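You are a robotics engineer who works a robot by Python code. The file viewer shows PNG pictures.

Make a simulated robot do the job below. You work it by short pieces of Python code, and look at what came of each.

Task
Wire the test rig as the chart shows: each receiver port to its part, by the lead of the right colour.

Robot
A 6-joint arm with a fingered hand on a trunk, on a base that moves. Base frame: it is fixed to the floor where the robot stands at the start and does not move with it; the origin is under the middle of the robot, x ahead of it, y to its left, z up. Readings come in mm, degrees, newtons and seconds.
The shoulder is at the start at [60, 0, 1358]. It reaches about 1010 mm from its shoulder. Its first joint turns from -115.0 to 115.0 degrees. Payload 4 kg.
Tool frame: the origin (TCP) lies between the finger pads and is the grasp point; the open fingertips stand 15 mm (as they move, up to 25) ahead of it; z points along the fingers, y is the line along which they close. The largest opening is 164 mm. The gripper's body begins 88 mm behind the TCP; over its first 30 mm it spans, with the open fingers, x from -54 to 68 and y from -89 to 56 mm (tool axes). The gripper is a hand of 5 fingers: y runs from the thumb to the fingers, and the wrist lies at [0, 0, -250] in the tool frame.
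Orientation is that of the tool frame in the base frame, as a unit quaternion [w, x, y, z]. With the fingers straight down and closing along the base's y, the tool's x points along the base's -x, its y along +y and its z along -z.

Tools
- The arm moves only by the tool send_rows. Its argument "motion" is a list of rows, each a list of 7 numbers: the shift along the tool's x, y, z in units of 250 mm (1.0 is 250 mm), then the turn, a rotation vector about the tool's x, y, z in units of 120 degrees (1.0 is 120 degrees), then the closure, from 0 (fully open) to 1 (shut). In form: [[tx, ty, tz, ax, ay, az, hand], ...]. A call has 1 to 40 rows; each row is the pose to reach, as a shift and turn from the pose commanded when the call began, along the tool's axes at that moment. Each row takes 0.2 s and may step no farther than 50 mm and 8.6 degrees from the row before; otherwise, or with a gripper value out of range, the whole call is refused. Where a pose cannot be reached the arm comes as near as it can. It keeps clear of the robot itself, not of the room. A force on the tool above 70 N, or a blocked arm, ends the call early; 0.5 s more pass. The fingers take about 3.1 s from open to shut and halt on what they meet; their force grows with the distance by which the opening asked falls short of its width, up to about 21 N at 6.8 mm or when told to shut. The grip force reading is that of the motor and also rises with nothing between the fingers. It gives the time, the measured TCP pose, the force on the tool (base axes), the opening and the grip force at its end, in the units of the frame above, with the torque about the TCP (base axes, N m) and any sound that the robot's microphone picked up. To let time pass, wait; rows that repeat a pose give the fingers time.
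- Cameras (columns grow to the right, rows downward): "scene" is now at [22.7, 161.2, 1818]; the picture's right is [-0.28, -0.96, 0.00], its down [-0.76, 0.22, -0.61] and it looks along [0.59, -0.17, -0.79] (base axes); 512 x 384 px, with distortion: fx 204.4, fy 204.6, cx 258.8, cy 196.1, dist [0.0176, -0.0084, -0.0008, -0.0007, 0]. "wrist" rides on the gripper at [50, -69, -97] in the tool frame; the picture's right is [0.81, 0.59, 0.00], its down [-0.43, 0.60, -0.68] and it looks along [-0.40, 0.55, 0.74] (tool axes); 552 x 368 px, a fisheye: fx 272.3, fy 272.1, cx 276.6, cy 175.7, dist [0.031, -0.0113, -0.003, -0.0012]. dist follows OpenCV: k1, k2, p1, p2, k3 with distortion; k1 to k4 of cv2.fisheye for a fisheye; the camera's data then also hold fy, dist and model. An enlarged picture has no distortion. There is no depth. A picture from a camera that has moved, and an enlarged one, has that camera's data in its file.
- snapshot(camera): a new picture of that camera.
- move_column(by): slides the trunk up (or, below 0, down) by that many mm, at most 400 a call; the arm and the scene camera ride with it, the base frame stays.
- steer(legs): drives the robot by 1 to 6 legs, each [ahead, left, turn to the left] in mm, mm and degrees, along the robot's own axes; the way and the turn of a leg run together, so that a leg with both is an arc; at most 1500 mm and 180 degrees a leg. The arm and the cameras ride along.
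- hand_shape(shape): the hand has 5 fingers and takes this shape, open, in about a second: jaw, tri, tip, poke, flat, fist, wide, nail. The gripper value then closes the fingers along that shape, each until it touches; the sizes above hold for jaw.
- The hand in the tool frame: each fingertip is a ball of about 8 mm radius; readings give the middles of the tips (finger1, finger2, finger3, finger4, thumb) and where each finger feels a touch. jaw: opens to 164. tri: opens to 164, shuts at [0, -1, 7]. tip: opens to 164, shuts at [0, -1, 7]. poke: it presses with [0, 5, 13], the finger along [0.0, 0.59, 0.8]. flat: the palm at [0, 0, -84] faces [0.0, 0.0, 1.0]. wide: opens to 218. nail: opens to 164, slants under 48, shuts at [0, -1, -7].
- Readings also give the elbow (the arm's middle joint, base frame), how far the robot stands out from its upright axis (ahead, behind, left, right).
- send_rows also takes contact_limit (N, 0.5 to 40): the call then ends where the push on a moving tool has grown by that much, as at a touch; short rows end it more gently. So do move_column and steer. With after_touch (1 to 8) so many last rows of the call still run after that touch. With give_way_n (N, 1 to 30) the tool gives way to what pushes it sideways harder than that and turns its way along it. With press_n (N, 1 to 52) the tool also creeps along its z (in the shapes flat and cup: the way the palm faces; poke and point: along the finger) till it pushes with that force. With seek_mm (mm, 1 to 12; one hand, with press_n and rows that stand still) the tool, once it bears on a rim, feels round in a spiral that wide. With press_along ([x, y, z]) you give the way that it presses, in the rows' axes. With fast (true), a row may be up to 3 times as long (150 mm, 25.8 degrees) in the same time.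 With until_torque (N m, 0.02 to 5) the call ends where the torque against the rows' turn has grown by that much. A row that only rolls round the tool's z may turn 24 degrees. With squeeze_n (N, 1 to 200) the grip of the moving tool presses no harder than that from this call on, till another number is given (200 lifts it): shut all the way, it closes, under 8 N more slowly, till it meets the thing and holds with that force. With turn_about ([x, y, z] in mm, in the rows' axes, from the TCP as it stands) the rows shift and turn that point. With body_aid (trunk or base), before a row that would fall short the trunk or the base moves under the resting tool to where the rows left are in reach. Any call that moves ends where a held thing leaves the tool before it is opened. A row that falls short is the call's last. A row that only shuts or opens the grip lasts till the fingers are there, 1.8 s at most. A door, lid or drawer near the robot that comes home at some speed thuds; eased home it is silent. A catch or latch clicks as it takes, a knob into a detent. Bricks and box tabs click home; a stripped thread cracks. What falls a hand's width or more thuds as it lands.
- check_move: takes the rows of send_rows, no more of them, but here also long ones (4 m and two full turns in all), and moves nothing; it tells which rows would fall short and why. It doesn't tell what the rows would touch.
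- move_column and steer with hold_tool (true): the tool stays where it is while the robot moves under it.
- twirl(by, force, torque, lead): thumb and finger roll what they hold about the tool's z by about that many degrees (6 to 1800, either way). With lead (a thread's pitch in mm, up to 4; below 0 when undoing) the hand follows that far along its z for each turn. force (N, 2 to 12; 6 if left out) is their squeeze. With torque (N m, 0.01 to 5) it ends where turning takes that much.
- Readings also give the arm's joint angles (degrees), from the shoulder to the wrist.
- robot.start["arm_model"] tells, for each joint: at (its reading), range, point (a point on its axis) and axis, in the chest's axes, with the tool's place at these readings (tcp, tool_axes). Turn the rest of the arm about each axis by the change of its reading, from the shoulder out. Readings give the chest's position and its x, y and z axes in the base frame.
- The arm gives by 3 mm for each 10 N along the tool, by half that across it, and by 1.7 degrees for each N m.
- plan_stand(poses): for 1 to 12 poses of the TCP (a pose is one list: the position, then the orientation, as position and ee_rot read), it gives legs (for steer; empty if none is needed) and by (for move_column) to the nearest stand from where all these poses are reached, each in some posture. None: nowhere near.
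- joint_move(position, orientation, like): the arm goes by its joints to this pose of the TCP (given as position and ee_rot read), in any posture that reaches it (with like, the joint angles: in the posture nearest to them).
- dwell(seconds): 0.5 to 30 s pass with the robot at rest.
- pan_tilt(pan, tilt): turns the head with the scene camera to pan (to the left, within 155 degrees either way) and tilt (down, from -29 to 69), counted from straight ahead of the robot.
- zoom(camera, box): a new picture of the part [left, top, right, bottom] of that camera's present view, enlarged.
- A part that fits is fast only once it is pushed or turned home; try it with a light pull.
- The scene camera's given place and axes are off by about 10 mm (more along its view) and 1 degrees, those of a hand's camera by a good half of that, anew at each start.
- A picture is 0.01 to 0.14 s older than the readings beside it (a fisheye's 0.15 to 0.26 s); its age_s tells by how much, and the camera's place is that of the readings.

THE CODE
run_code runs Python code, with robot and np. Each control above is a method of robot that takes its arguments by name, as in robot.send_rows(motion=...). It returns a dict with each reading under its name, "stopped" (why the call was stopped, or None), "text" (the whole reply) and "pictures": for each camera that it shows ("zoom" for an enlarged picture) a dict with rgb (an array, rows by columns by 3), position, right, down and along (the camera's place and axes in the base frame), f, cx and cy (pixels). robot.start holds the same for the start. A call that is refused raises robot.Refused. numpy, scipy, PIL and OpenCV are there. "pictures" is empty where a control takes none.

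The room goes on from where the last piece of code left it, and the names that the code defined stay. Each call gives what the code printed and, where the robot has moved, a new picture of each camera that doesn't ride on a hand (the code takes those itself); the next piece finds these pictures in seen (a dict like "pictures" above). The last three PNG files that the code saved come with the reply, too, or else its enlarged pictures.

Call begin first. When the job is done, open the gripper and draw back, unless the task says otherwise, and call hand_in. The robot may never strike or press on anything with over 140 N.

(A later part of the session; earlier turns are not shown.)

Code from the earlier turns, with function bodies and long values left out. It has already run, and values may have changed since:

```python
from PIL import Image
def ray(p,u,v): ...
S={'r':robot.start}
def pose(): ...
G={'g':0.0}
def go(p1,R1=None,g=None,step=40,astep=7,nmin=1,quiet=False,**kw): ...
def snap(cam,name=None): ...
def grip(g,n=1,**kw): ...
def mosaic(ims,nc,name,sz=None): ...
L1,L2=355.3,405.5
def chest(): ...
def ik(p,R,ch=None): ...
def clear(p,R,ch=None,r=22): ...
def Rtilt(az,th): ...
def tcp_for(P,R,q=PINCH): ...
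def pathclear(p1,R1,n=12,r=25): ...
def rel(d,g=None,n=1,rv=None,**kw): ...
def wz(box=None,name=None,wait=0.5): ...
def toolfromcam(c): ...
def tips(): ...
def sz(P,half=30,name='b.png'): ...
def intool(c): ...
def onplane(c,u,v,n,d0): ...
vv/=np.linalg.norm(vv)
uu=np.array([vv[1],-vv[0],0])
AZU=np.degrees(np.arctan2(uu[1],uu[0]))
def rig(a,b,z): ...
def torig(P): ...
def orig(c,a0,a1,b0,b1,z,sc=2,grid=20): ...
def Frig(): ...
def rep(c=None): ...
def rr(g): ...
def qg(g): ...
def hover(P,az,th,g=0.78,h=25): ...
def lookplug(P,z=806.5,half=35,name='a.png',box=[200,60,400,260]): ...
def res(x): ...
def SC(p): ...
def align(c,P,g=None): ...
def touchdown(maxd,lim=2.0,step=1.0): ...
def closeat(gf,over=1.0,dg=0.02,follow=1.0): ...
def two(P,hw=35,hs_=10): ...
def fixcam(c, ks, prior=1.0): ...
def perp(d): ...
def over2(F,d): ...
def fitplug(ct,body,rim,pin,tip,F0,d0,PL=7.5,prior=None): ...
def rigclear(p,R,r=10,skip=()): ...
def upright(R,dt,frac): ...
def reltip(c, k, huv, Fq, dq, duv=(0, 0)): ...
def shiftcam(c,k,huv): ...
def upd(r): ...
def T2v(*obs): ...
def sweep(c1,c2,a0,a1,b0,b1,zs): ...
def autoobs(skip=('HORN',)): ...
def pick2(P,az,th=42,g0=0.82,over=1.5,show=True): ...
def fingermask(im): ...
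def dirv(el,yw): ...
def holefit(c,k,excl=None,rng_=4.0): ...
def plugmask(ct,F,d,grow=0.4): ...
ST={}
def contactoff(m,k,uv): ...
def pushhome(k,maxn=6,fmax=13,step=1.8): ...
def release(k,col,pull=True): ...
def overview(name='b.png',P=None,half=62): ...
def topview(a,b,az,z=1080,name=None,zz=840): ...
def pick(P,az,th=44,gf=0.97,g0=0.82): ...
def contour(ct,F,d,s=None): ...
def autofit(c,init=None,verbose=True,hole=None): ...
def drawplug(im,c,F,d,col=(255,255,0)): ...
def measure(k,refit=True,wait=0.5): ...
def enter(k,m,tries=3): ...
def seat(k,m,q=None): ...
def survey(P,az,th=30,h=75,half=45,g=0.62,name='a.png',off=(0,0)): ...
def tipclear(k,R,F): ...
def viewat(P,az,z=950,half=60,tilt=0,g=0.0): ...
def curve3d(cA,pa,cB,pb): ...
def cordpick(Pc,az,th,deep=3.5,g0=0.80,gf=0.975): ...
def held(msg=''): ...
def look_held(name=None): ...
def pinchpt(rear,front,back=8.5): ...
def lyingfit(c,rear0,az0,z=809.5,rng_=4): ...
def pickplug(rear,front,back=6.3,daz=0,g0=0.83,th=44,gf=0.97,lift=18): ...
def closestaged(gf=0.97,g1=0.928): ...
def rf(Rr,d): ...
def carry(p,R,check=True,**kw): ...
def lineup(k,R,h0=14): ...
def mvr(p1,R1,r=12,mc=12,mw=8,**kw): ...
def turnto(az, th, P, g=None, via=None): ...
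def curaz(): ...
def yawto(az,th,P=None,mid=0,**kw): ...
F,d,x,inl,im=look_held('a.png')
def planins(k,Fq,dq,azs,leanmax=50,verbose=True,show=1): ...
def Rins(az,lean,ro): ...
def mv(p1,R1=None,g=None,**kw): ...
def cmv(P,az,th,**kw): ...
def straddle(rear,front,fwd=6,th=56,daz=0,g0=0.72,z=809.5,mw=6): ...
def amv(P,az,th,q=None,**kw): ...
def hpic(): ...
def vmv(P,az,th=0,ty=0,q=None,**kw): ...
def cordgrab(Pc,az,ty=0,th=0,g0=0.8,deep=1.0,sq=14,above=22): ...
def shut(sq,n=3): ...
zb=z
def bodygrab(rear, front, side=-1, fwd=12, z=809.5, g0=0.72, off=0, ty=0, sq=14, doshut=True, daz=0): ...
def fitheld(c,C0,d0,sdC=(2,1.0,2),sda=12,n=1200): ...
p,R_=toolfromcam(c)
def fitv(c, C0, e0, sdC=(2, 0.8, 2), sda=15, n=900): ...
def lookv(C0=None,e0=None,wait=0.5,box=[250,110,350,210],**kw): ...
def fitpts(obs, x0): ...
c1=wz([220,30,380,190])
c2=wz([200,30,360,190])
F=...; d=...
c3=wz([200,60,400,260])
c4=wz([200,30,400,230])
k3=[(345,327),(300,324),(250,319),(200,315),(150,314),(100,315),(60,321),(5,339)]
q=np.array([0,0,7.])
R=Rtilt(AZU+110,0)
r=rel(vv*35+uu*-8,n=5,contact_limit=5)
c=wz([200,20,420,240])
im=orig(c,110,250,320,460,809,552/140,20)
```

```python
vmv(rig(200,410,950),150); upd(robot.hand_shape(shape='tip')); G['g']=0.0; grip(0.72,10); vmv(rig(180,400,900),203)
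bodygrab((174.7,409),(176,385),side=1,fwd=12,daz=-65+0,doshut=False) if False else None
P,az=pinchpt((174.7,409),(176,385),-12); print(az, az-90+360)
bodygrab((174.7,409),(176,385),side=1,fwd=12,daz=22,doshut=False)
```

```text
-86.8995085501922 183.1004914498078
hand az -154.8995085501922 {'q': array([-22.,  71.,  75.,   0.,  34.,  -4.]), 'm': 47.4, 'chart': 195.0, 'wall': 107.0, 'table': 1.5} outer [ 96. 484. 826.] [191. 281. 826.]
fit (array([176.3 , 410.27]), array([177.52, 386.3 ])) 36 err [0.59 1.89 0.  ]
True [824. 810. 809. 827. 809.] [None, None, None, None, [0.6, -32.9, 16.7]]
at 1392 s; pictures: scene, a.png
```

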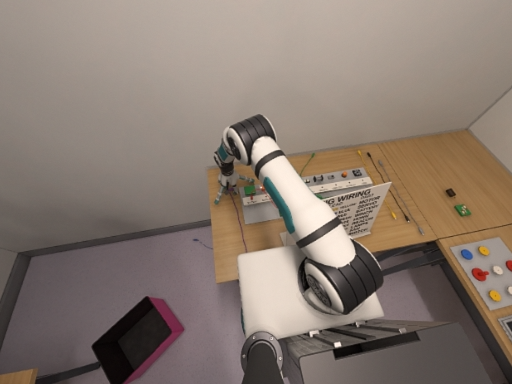

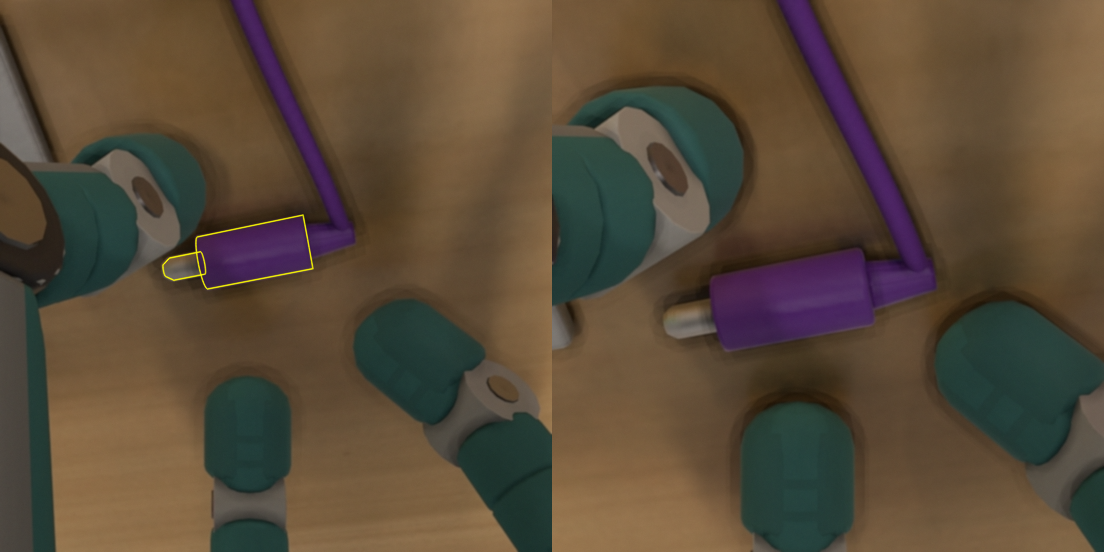

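```python
rel([0,0,0.5]); shut(10); rel([0,0,22],n=3); held(); print(S['r'].get('touch'))
vmv(rig(195,425,845),235); vmv(rig(205,430,845),268); vmv(rig(228,430,822),268,step=15); held()
s=touchdown(18,2.0); print(tips()[:,2].round(0)); rel([0,0,0.7])
upd(robot.send_rows(motion=[[0,0,0,0,0,0,0.8]]*2,squeeze_n=200)); G['g']=0.8
rel([0,0,40],n=3); c=wz([200,40,400,240]); im=orig(c,180,280,380,480,809.5,5.52,10); mosaic([c['rgb'],im[:552,:552]],2,'a.png')
```

```text
shut gap 19.5 ff 0.1 f2 [11.2 15.7  7.2] f3 [-11.2  15.2   7.3]
[None, [11.5, 12.6, 15.7], [-9.0, 15.1, 16.7], None, [1.8, -19.2, 16.8]] [ 0.39 -0.09  1.1 ]
 gap 2.6 ff 0.1 f2 [6.7 7.4 6.7] f3 [-6.2  5.9  7.1]
None
 gap 0.0 ff 9.8 f2 [6.  4.5 7.3] f3 [-6.3  3.6 10.4]
[814. 812. 809. 818. 813.]
at 1405 s; pictures: scene, a.png
```

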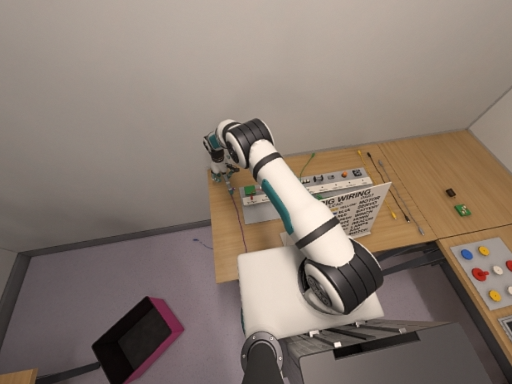

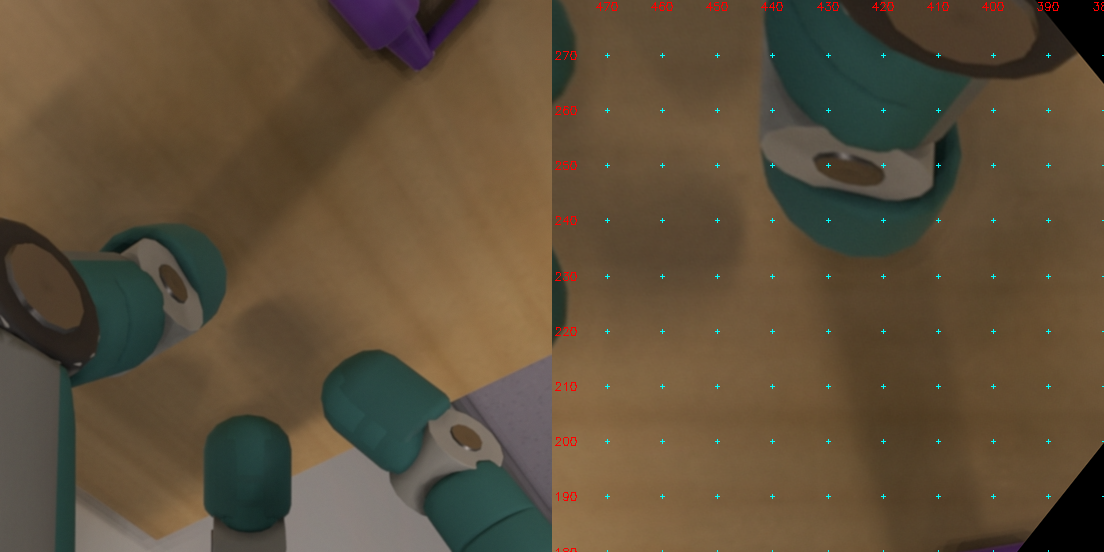

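```python
def shut(sq,n=2,tries=5):
    G['g']=1.0
    for i in range(tries):
        upd(robot.send_rows(motion=[[0,0,0,0,0,0,1.0]]*n,squeeze_n=sq))
        if S['r']['finger_force']>=0.6*min(sq,20): break
    held('shut'); print(S['r'].get('touch'),Frig()); return S['r']['finger_gap']
def opn(g,n=2):
    G['g']=g; return upd(robot.send_rows(motion=[[0,0,0,0,0,0,float(g)]]*n,squeeze_n=200))
vmv(rig(200,420,880),235); vmv(rig(180,400,880),203); opn(0.72)
bodygrab((176.3,410.3),(177.5,386.3),side=1,fwd=12,daz=22,doshut=False)
```

```text
hand az -155.13759477388828 {'q': array([-22.,  71.,  75.,   0.,  34.,  -4.]), 'm': 47.1, 'chart': 194.0, 'wall': 106.0, 'table': 1.5} outer [ 98. 485. 826.] [192. 282. 826.]
fit (array([173.16, 407.66]), array([177.43, 384.04])) 34 err [-1.42 -1.35  0.  ]
True [827. 810. 809. 827. 809.] [None, None, None, None, [-0.2, -33.0, 15.9]]
at 1416 s; pictures: scene, a.png
```

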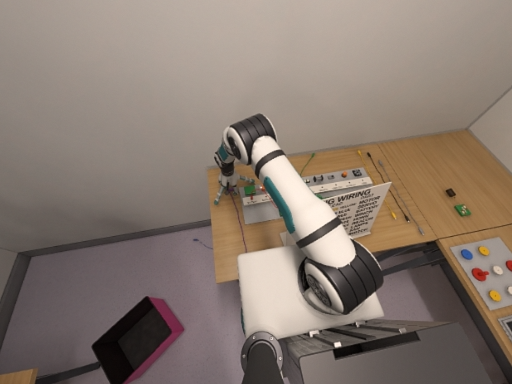

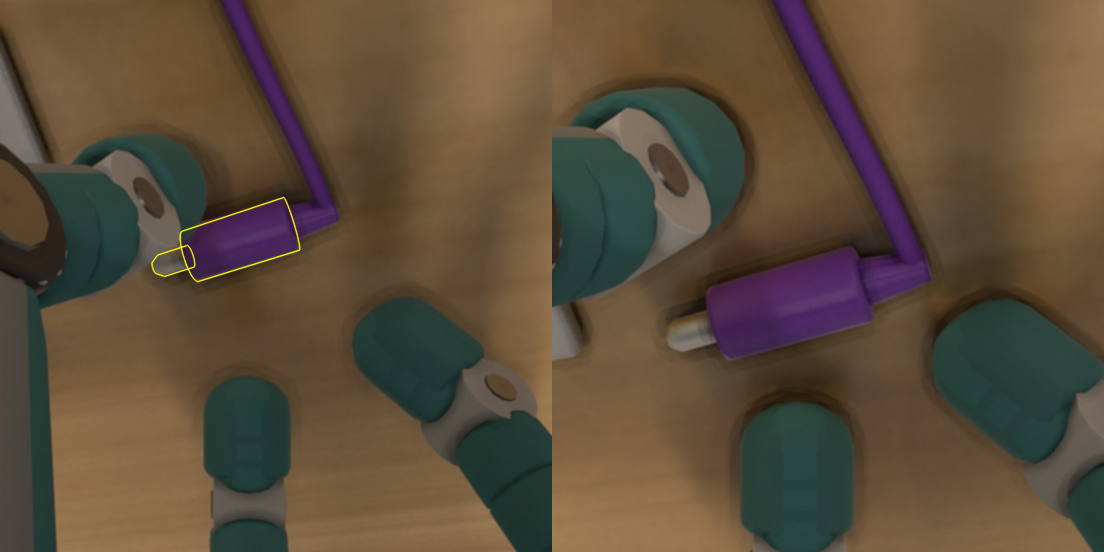

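```python
rel([0,0,1.0]); gp=shut(10); assert 5<gp<11
rel([0,0,22],n=3); held(); print(S['r'].get('touch')); assert S['r']['finger_gap']>5
vmv(rig(195,425,845),235); vmv(rig(205,430,845),268); vmv(rig(228,430,822),268,step=15); held()
s=touchdown(18,2.0); print(tips()[:,2].round(0)); rel([0,0,1.0]); opn(0.8)
rel([0,0,30],n=3); c=wz([200,40,400,240]); im=orig(c,180,280,380,480,809.5,5.52,10); mosaic([c['rgb'],im[:552,:552]],2,'a.png')
```

```text
shut gap 6.3 ff 10.1 f2 [ 6.6 10.5  6.6] f3 [-7.7  9.1  7. ]
[None, [4.5, 5.3, 8.4], [-4.5, 6.0, 8.6], None, [-1.2, -7.9, 9.6]] [-0.51  0.01  1.1 ]
 gap 6.9 ff 10.0 f2 [ 7.4 10.   7.9] f3 [-5.6  8.5  6.7]
[None, [4.8, 6.6, 9.0], [-3.8, 4.7, 7.6], None, [-1.2, -6.6, 9.1]]
 gap 6.6 ff 10.0 f2 [ 7.4 10.   7.9] f3 [-6.3  8.3  6.8]
[832. 817. 817. 833. 822.]
at 1429 s; pictures: scene, a.png
```

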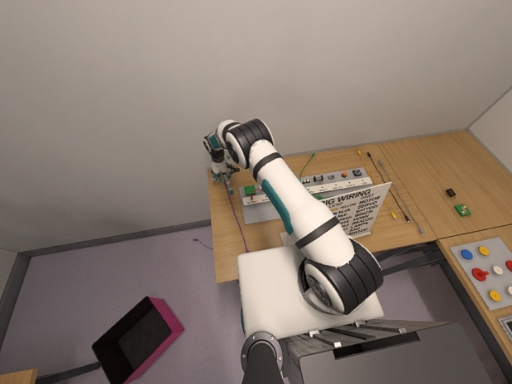

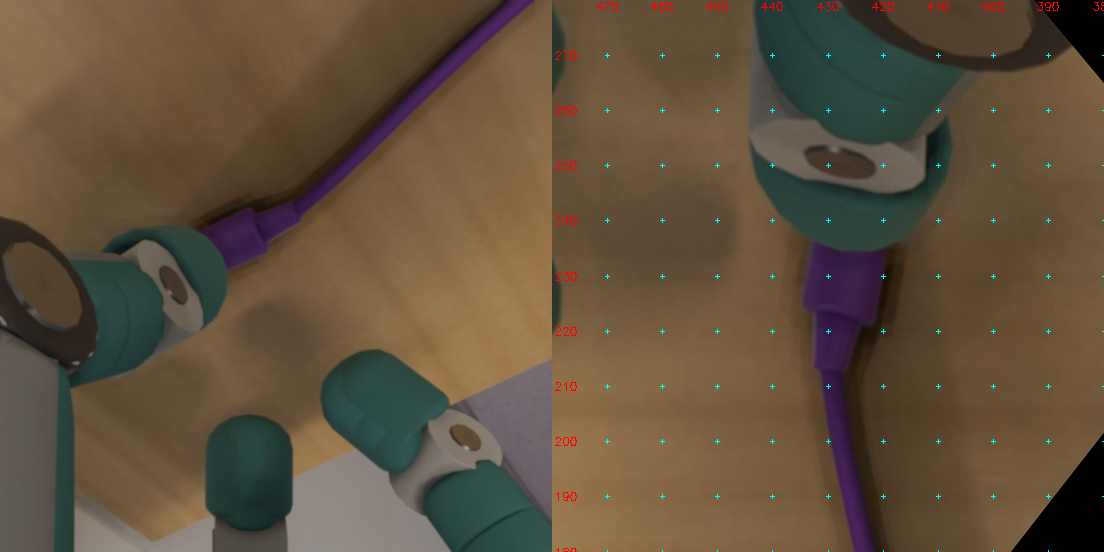

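```python
vmv(rig(215,425,900),300); upd(robot.hand_shape(shape='jaw')); G['g']=0.0; grip(0.6,8)
c=survey(rig(232,427,809.5),-12,g=0.6,th=38,off=(-10,0))
```

```text
at 1438 s; pictures: scene, a.png
```

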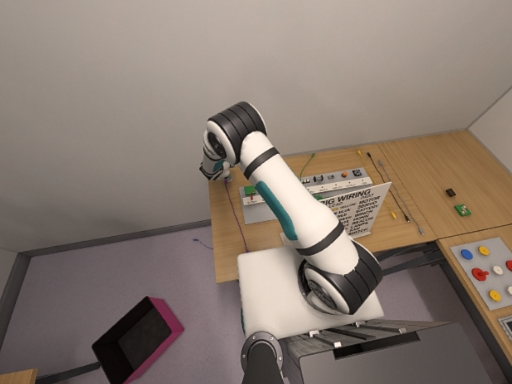

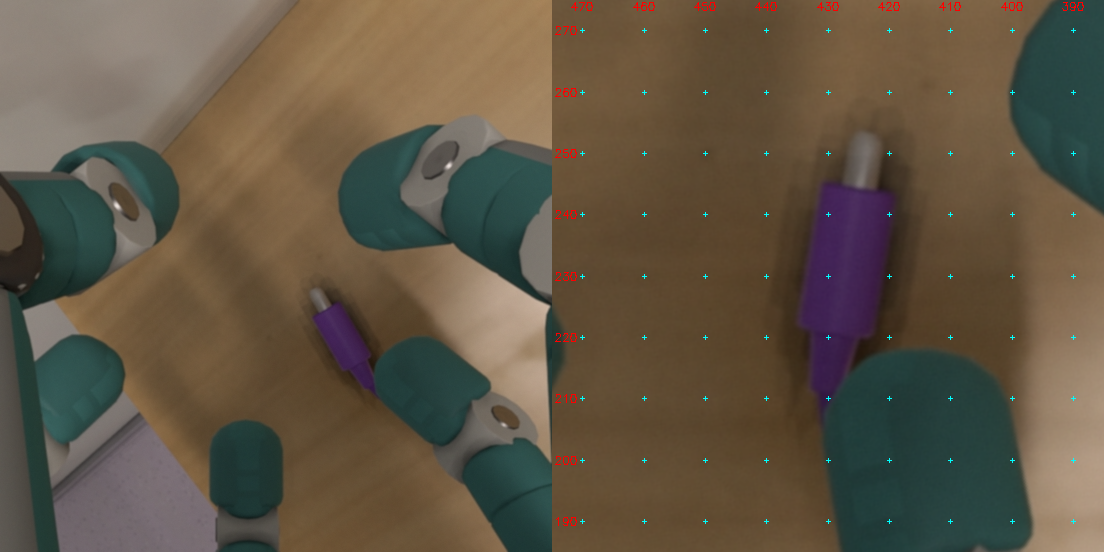

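```python
pickplug((220.7,428.6),(244.4,425.2),back=6.0,lift=8)
P0,az0=pinchpt((220.7,428.6),(244.4,425.2),6.0); d0=np.array([np.cos(np.radians(AZU+az0)),np.sin(np.radians(AZU+az0)),0])
qn=ST['F']-30*ST['d']; print(qn)
```

```text
pinch [214.76 429.45 809.5 ] az -8.2 {'q': array([ -33.,   73.,   89., -122.,   32.,  -22.]), 'm': 42.0, 'chart': 203.0, 'wall': 118.0, 'table': -0.1} [(52.5, 'plate', 9), (58.1, 'battery', 3), (67.4, 'rail', 10)]
touch True [808.58 809.13] [None, [12.8, 23.7, 11.9], None, None, None]
again True [808.38 809.53] [None, [12.3, 25.2, 11.2], None, None, None]
fit score 32 along -4.1 lateral -0.4 az -10 mid z 808.8
fit score 35 along 0.8 lateral -1.4 az -9 mid z 810.1
stage1 gap 12.1 ff 0.0 f2 [ 7.6 11.9  6.7] f3 [-9.3 10.7  7.1]
tips z [808.67 808.97] [None, [6.8, 16.2, 11.7], [-6.1, 16.8, 11.6], None, None] [-0.88, -0.15, 1.87]
[-0.19, 0.11, 0.47] [[8.8, -2.8, 4.0], [6.6, 8.4, 5.0], [-6.7, 8.2, 5.6], [-8.4, -2.7, 5.7], [0.8, -9.5, 5.5]] None
closed gap 8.6 ff 13.4 f2 [6.6 8.4 5. ] f3 [-6.7  8.2  5.6]
fit [ 1.23  7.34  8.9  25.25 -1.31] inl 34 gap 7.9 ff 9.7 f2 [6.8 8.3 5.9] f3 [-6.7  8.2  5.6]
F [  0.54 -19.79  21.69] [[8.8, -2.8, 4.0], [6.8, 8.3, 5.9], [-6.7, 8.2, 5.6], [-8.4, -2.7, 5.7], [-0.2, -9.6, 4.7]]
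[1.23 7.34 8.9 ]
at 1459 s; pictures: scene, a.png
```

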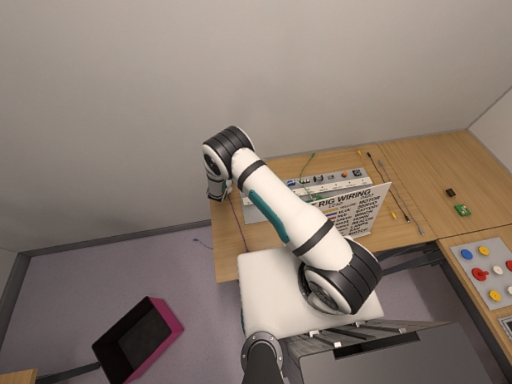

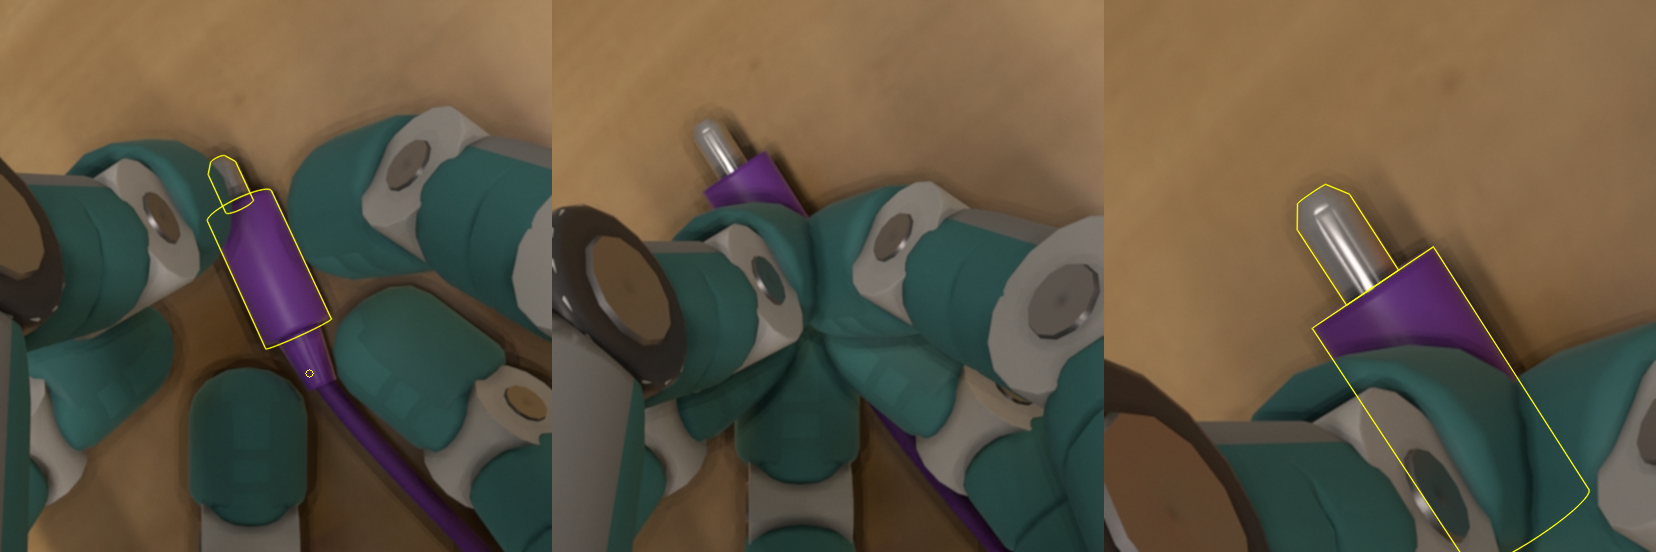

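```python
e0=np.degrees(np.arctan2(ST['d'][2],-ST['d'][1])); N0=pose()[0]+pose()[1]@qn; print(torig(N0))
for ph,z in ((20,835),(42,842),(30,832)):
    R=Rtilt(AZU+az0,e0-ph); P=np.array([*(N0+d0*4)[:2],z]); print(clear(P-R@qn,R,r=12)); mv(P-R@qn,R,astep=6)
F,d,x,inl,im=look_held(); ST.update(F=F,d=d,x=x,inl=inl)
p,R=pose(); print('tip',torig(p+R@(F+9*d)),'pitch',np.degrees(np.arcsin(-(R@d)[2])))
tz=(p+R@(F+9*d))[2]; rel([0,0,-(tz-805)],n=3); c1=wz([220,80,380,240]); print(Frig())
grip(0.78,2); c2=wz([200,60,420,280]); mosaic([im,c1['rgb'],c2['rgb']],3,'a.png'); overview(P=rig(200,430,820),half=32)
```

```text
[215.02 426.56 815.4 ]
{'q': array([ -24.,   72.,   67.,   -5.,   36., -145.]), 'm': 26.7, 'chart': 193.0, 'wall': 54.0, 'table': 28.7}
{'q': array([ -20.,   93.,   25.,    8.,   77., -156.]), 'm': 4.3, 'chart': 103.0, 'wall': 7.0, 'table': 30.2}
Traceback (most recent call last):
  File "code224", line 3, in <module>
    R=Rtilt(AZU+az0,e0-ph); P=np.array([*(N0+d0*4)[:2],z]); print(clear(P-R@qn,R,r=12)); mv(P-R@qn,R,astep=6)
                                                                                         ~~^^^^^^^^^^^^^^^^^^
  File "code166", line 4, in mv
    r=_mv0(p1,R1,g,**kw); p,R=pose(); e=np.linalg.norm(p-p1); ea=np.degrees(Rot.from_matrix(R.T@R1).magnitude())
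  File "code28", line 15, in mv
    if c is None or c['m']<1.5 or c['chart']<mc or c['wall']<mw or c['table']<mt: raise RuntimeError(f'unsafe path {c}')
                                                                                  ^^^^^^^^^^^^^^^^^^^^^^^^^^^^^^^^^^^^^^
RuntimeError: unsafe path {'m': 4.3, 'chart': 103.0, 'wall': 7.0, 'table': 29.0}
at 1461 s; pictures: scene
```

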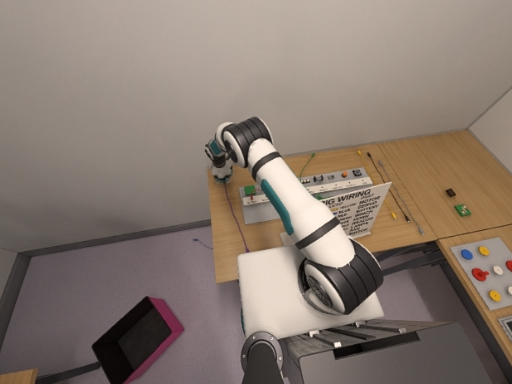

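```python
for ph,z in ((35,852),(30,832)):
    R=Rtilt(AZU+az0,e0-ph); P=np.array([*(N0+d0*3)[:2],z]); print(clear(P-R@qn,R,r=12)); mv(P-R@qn,R,astep=6)
F,d,x,inl,im=look_held(); ST.update(F=F,d=d,x=x,inl=inl)
p,R=pose(); print('tip',torig(p+R@(F+9*d)),'pitch',np.degrees(np.arcsin(-(R@d)[2])))
tz=(p+R@(F+9*d))[2]; rel([0,0,-(tz-806)],n=3); c1=wz([220,80,380,240]); print(Frig())
grip(0.78,2); c2=wz([200,60,420,280]); mosaic([im,c1['rgb'],c2['rgb']],3,'a.png'); overview(P=rig(200,430,820),half=32)
```

```text
{'q': array([ -21.,   80.,   48.,    5.,   61., -155.]), 'm': 17.3, 'chart': 159.0, 'wall': 26.0, 'table': 42.6}
{'q': array([ -22.,   79.,   54.,    3.,   51., -153.]), 'm': 19.3, 'chart': 167.0, 'wall': 35.0, 'table': 24.3}
t 1463.2 pos [777.0, 562.3, 840.1] F [0.2, -0.5, -0.3] gap 4.5 ff 0.0 J [-22.0, 78.4, 0.0, 54.2, 3.0, 51.6, -152.1] STOP stopped in row 1: the held thing left the tool; the commanded pose is now the measured one
fit [ 3.96  5.26  3.98 31.48 -4.5 ] inl 33 gap 5.1 ff 0.0 f2 [6.6 9.8 6.9] f3 [-6.6  9.9  7.2]
tip [250.51 422.62 813.5 ] pitch 36.32490919527095
[-1.03 -0.48  0.5 ]
at 1469 s; pictures: scene, a.png, b.png
```

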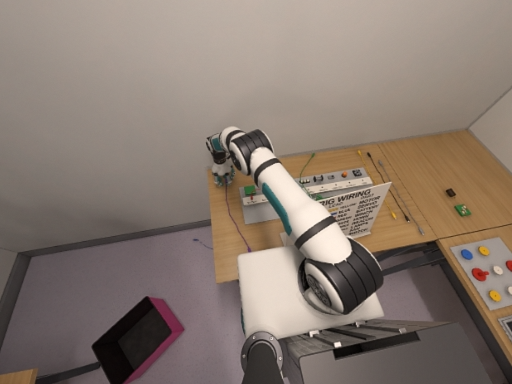

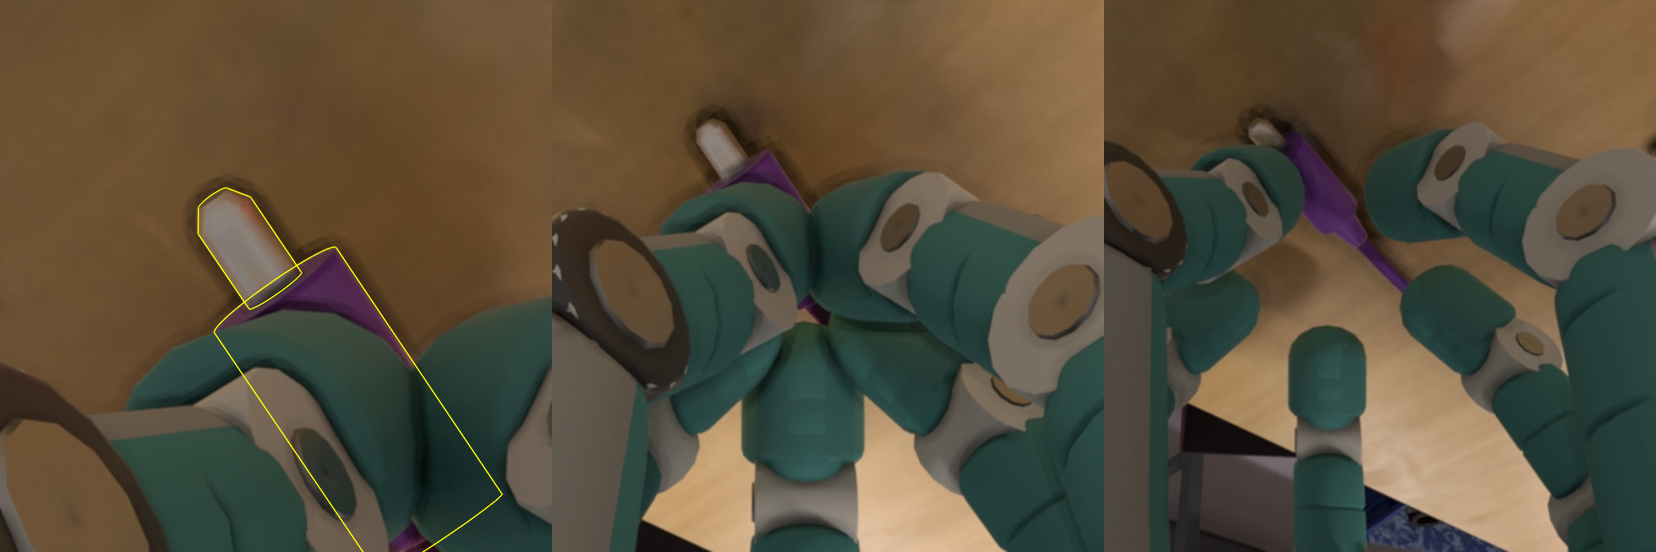

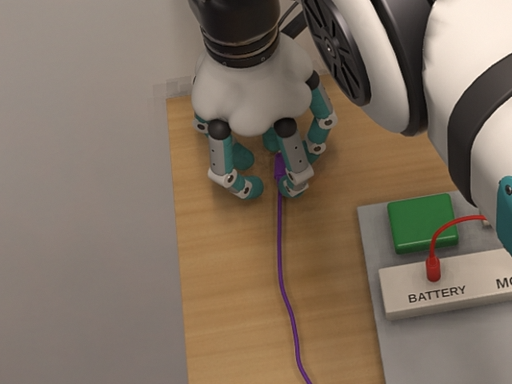

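```python
rel([0,0,30],n=3); grip(0.6,3)
mv(tcp_for(rig(215,427,860),Rtilt(AZU-10,35),qg(0.6)),Rtilt(AZU-10,35)); c1=wz([220,60,380,220])
mv(tcp_for(rig(230,440,865),Rtilt(AZU-75,25),qg(0.6)),Rtilt(AZU-75,25)); c2=wz([220,60,380,220]); mosaic([c1['rgb'],c2['rgb']],2,'a.png')
```

```text
at 1477 s; pictures: scene, a.png
```

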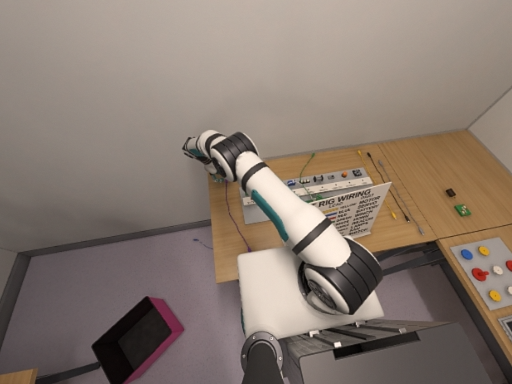

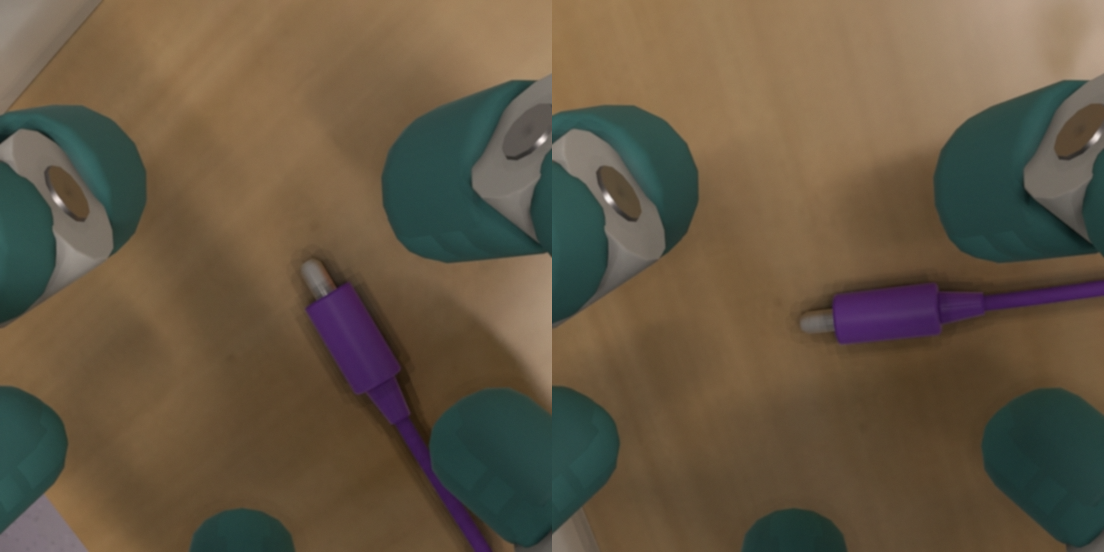

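```python
F,d=fitpts([(c1,309,260,9),(c1,400,419,-33),(c1,378,381,-24),(c2,800-552,323,9),(c2,983-552,303,-33),(c2,940-552,308,-24)],[*rig(245,425,810),np.radians(AZU),0.1])
```

```text
front [246.48 420.32 811.26] centre [234.64 422.2  810.82] tip [255.37 418.91 811.6 ] neck [213.91 425.49 810.04] az -9.017821037868824 pitch -2.1263631699759973 res 0.57
at 1477 s; pictures: none, as the robot has not moved
```

```python
mv(rig(150,250,1050),Rtilt(AZU-90,10))
print(S['r']['head pan, tilt'],S['r']['stands out'],S['r']['trunk travel left (down, up)'])
upd(robot.pan_tilt(pan=45,tilt=62)); s=SC(snap('scene')); Image.fromarray(s['rgb']).resize((1024,768),Image.LANCZOS).save('b.png')
z=SC(robot.zoom(camera='scene',box=[76,60,436,330])['pictures']['zoom'])
im=orig(z,-900,450,200,1500,0,0.75,100); Image.fromarray(im).save('a.png'); print(torig(s['position']))
o,r_=ray(SC(zb),192,169); print(torig(o+r_*(6-o[2])/r_[2])); o,r_=ray(SC(zb),268,209); print(torig(o+r_*(2-o[2])/r_[2]))
```

```text
[-10.1, 60.0] [673.0, 311.0, 320.0, 316.0] [-832.0, 158.0]
[-457.4   415.86 1740.04]
[239.19 808.35   6.  ]
[128.47 662.04   2.  ]
at 1480 s; pictures: scene, b.png, a.png
```

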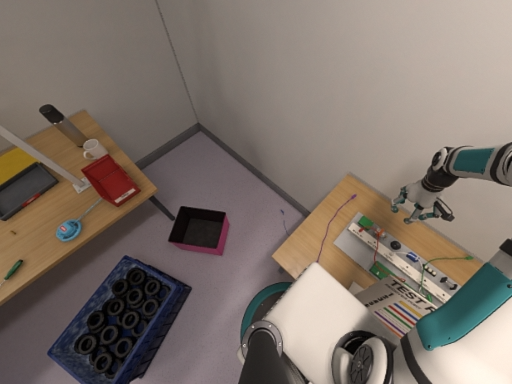

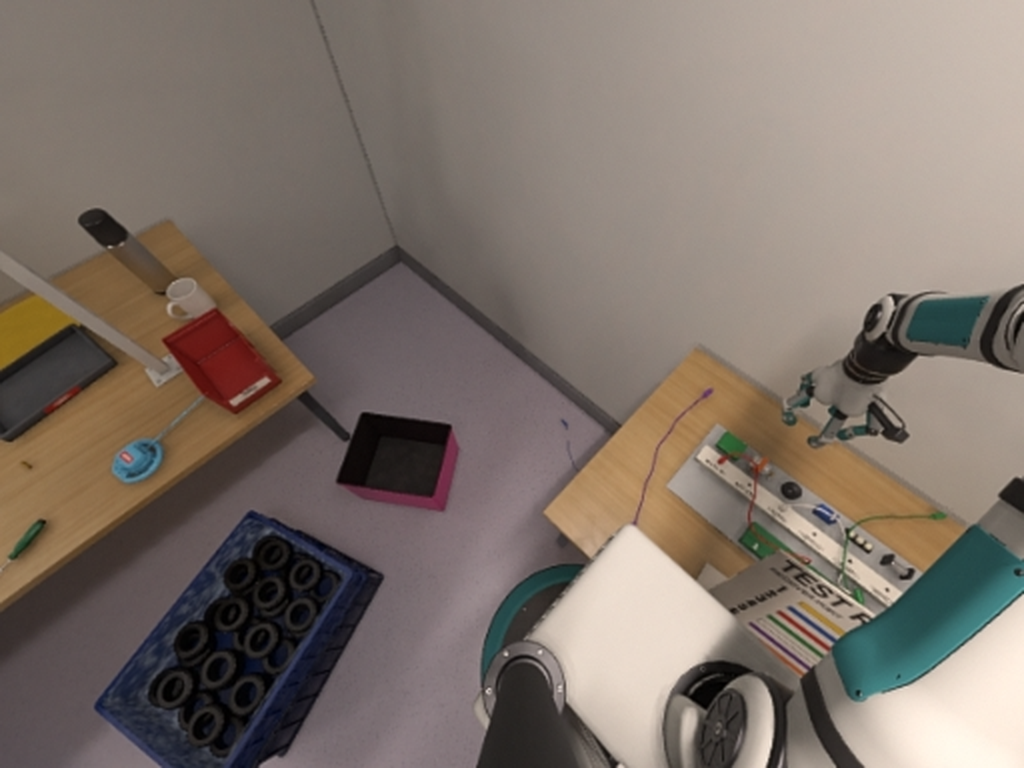

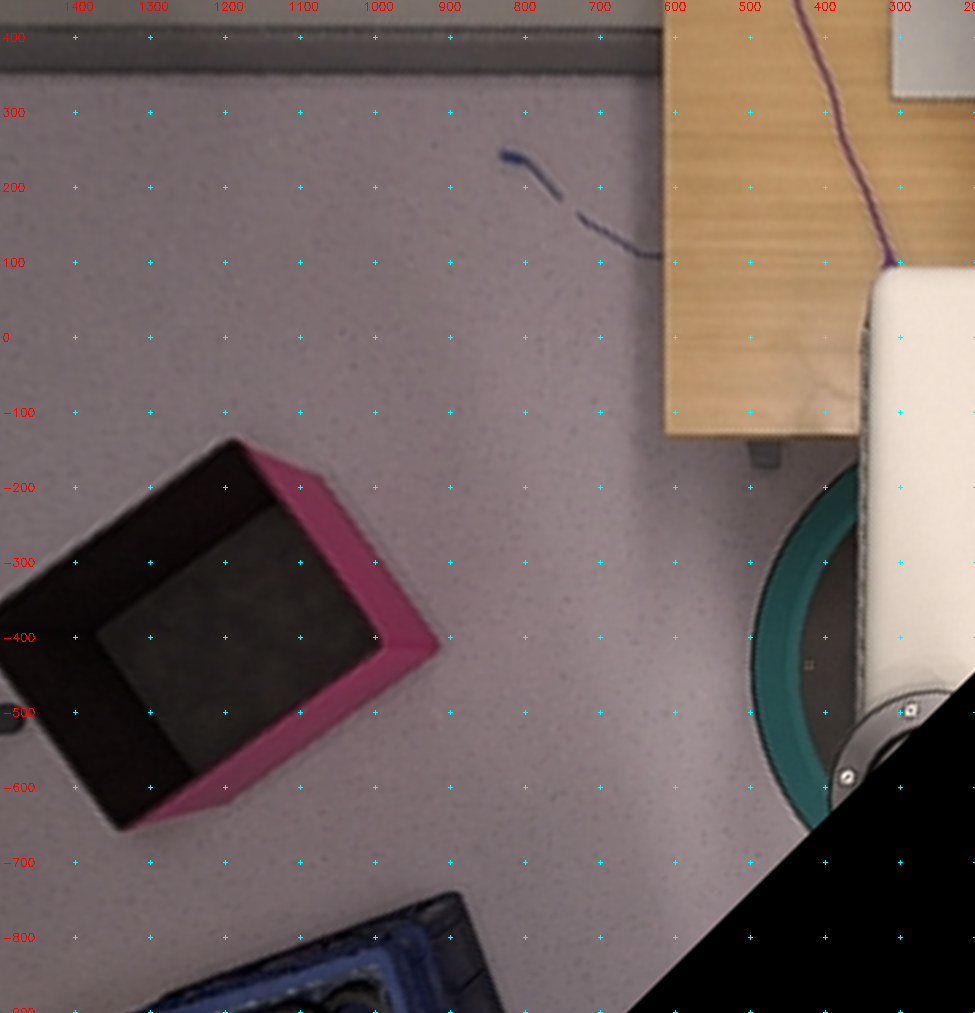

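```python
mv(rig(60,200,1080),Rtilt(AZU-120,0)); mv(rig(60,200,1080),Rtilt(AZU+180,0))
r=upd(robot.steer(legs=[[-75,0,0],[0,300,0]])); print(r['stopped'],torig(chest()[0]),r['robot x, y, heading'])
upd(robot.pan_tilt(pan=30,tilt=66)); s=SC(snap('scene')); Image.fromarray(s['rgb']).resize((1024,768),Image.LANCZOS).save('b.png')
z=SC(robot.zoom(camera='scene',box=[56,60,456,360])['pictures']['zoom'])
im=orig(z,-900,450,200,1500,0,0.75,100); Image.fromarray(im).save('a.png')
```

```text
None [-518.46  482.55 1303.7 ] [37.4, 450.7, 12.4]
at 1488 s; pictures: scene, b.png, a.png
```

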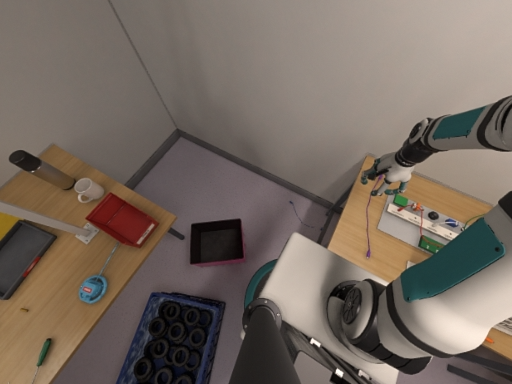

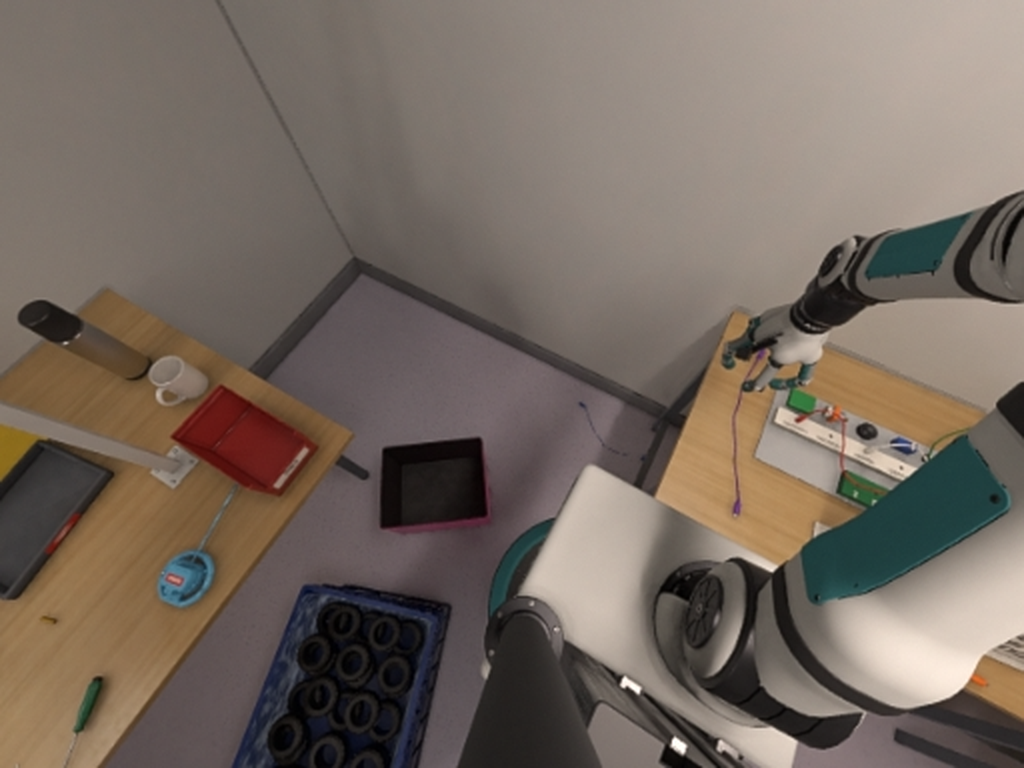

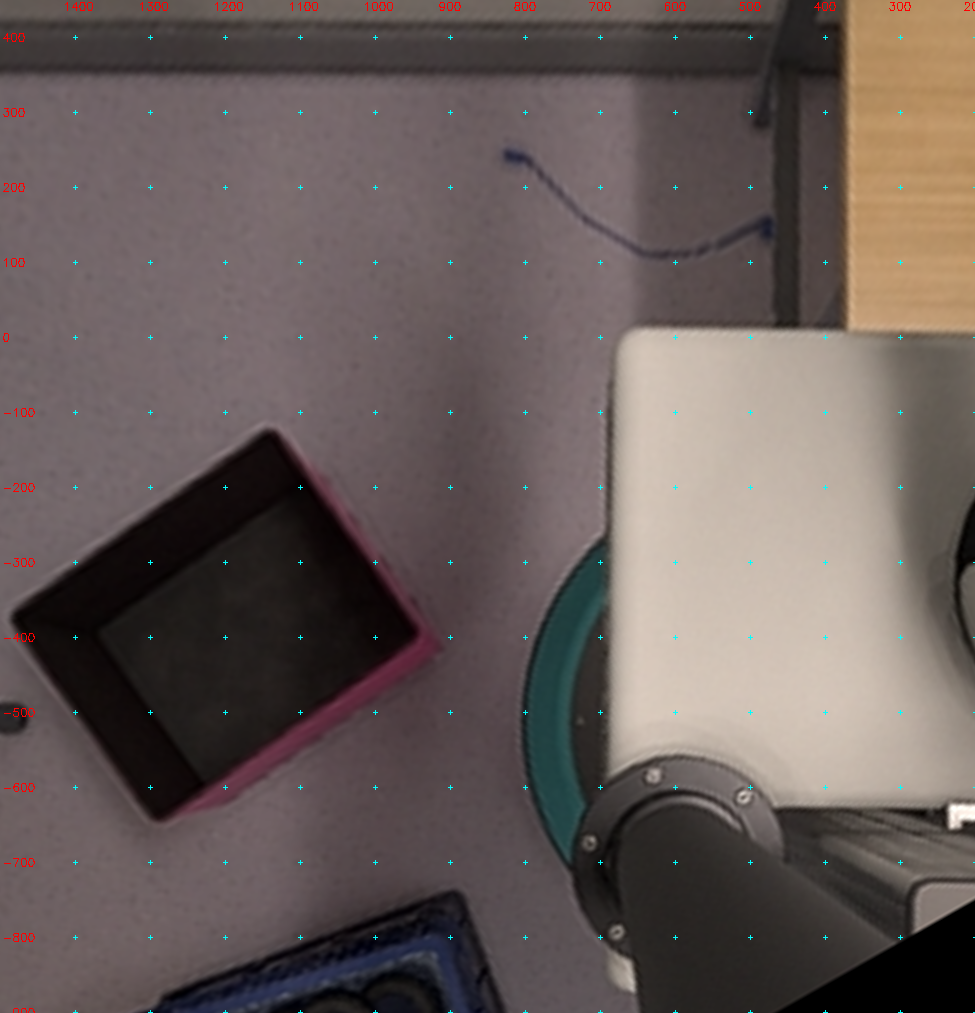

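```python
print(L1,L2,S['r']['trunk travel left (down, up)'])
for cz in (480,520,560,600):
  for th in (0,-5):
    ch=(np.array([*rig(-490,590,0)[:2],cz]),12.4); R=Rtilt(AZU+178,th); k=ik(rig(241,815,8)-R@np.array([0,0,7]),R,ch)
    print(cz,th,None if k is None else (k['q'].round(0),round(k['margin']),torig(k['E']).round(0),torig(k['W']).round(0)))
print(robot.start['arm_model'] if False else '')
```

```text
355.3 405.5 [-832.0, 158.0]
480 0 (array([-19.,  87.,  38.,   0.,  55.,  21.]), 26, array([-95., 703., 462.]), array([241., 815., 265.]))
480 -5 (array([-20.,  81.,  49.,  -3.,  45.,  23.]), 36, array([-96., 706., 495.]), array([219., 816., 264.]))
520 0 (array([-19.,  95.,  28.,   0.,  57.,  21.]), 24, array([-101.,  701.,  450.]), array([241., 815., 265.]))
520 -5 (array([-20.,  88.,  42.,  -3.,  45.,  23.]), 36, array([-97., 706., 494.]), array([219., 816., 264.]))
560 0 None
560 -5 (array([-20.,  96.,  32.,  -2.,  47.,  23.]), 30, array([-104.,  704.,  483.]), array([219., 816., 264.]))
600 0 None
600 -5 None
at 1488 s; pictures: none, as the robot has not moved
```

```python
r=upd(robot.steer(legs=[[0,106,0]])); print(r['stopped'],torig(chest()[0]))
def fmv(P,az,th=0,q=np.array([0,-1.,7]),**kw):
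    R=Rtilt(AZU+az,th); p=np.array(P)-R@q; c=pathclear(p,R,r=60); assert c and c['m']>2 and c['wall']>5,c
    r=go(p,R,quiet=True,**kw); assert np.linalg.norm(pose()[0]-p)<18,r['text'][:400]; return r
fmv(rig(100,800,1050),180); upd(robot.hand_shape(shape='nail')); G['g']=0.0; fmv(rig(120,810,960),180)
r=upd(robot.move_column(by=-400,contact_limit=15)); print(r['stopped'],torig(pose()[0]),chest())
upd(robot.pan_tilt(pan=5,tilt=55))
```

```text
None [-517.49  594.53 1303.3 ]
None [121.61 812.95 567.  ] (array([ 14.7, 558.8, 905.3]), 12.1)
at 1520 s; pictures: scene
```

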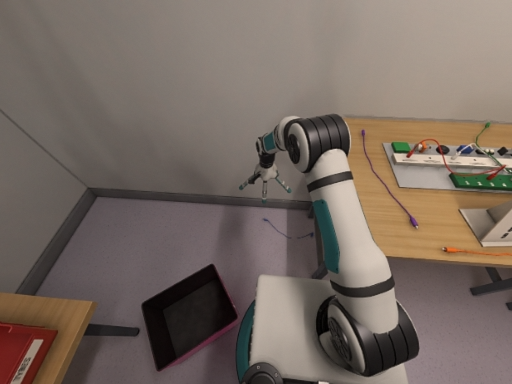

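```python
r=upd(robot.move_column(by=-400)); print(r['stopped'],torig(pose()[0]),chest())
r=upd(robot.steer(legs=[[26,0,0]])); print(r['stopped'],torig(chest()[0]))
grip(0.72,8); fmv(rig(235,815,90),178,q=np.array([0,-1,-7.5]))
c=wz([200,20,400,220]); im=orig(c,190,290,765,865,6.5,5.52,10); mosaic([c['rgb'],im[:552,:552]],2,'a.png')
```

```text
None [120.77 811.5  167.6 ] (array([ 14.8, 558.3, 505.5]), 12.1)
None [-492.71  591.66  504.9 ]
at 1533 s; pictures: scene, a.png
```

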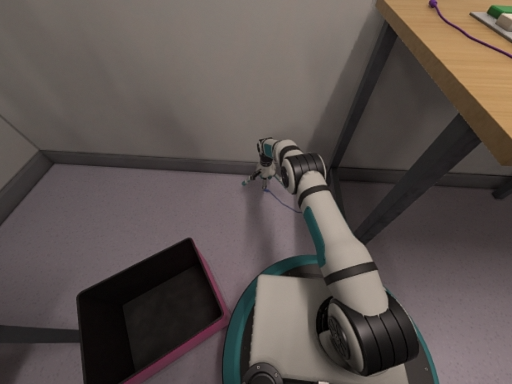

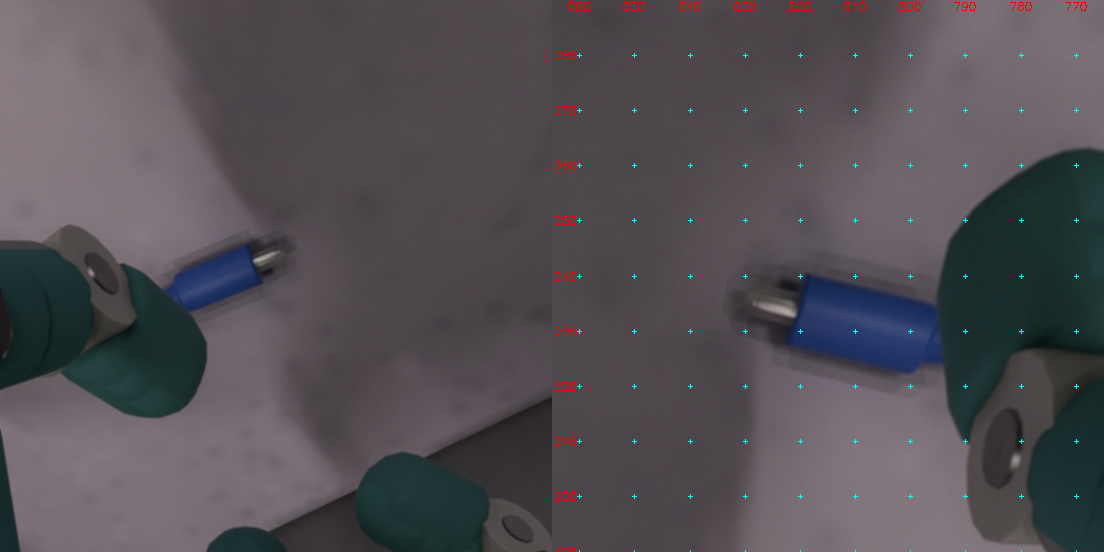

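```python
qn_=np.array([0,-1.5,-7.5]); grip(0.84,3)
fmv(rig(231.5,809,30),166,q=qn_)
c=wz([200,80,400,280]); p,R_=toolfromcam(c); mid=p+R_@qn_; print(torig(mid),torig(pose()[0]+pose()[1]@qn_))
Rr,d,sc=lyingfit(c,rig(228.5,797,6.5),AZU+76,z=6.5); print(rf(Rr,d),sc); e=Rr+12*d-mid; e[2]=0; print(e)
im0=drawplug(c['rgb'].copy(),c,Rr+24*d,d); Image.fromarray(im0).save('a.png')
```

```text
[232.77 805.69  31.08] [233.76 805.45  31.3 ]
(array([227.41, 798.07]), array([233.19, 821.36])) 14.043033608215147
[-3.31  3.38  0.  ]
at 1536 s; pictures: scene, a.png
```

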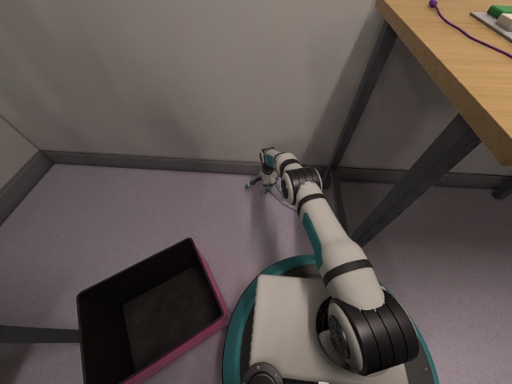

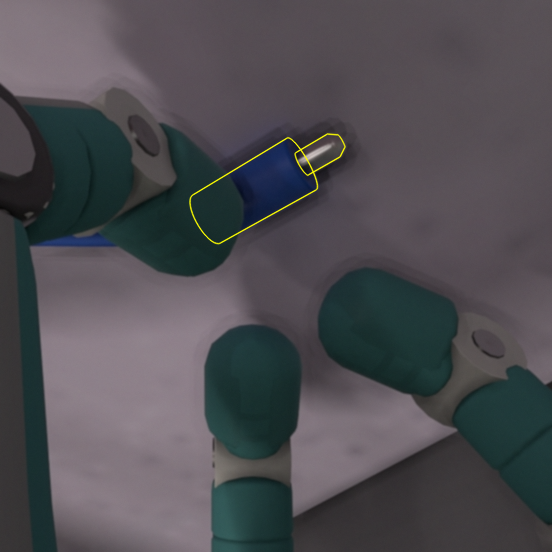

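```python
rel(e+[0,0,-16],n=3); upd(robot.dwell(seconds=0.5)); c1=wz([200,80,400,280],wait=0); print(tips()[:,2].round(1))
r=upd(robot.send_rows(motion=[[0,0,0,0,0,0,G['g']]]*8,press_n=3)); print(r['stopped'],tips()[:,2].round(1),r.get('touch'),Frig())
c2=wz([200,80,400,280],wait=0); mosaic([c1['rgb'],c2['rgb']],2,'a.png')
```

```text
[16.8 15.2 14.9 17.8 14. ]
None [10.6  8.5  8.2 11.1  7.3] [None, [11.1, 16.9, -0.1], [-12.4, 17.4, 0.5], None, [-0.3, -21.4, 0.1]] [-0.23 -0.56  5.1 ]
at 1540 s; pictures: scene, a.png
```

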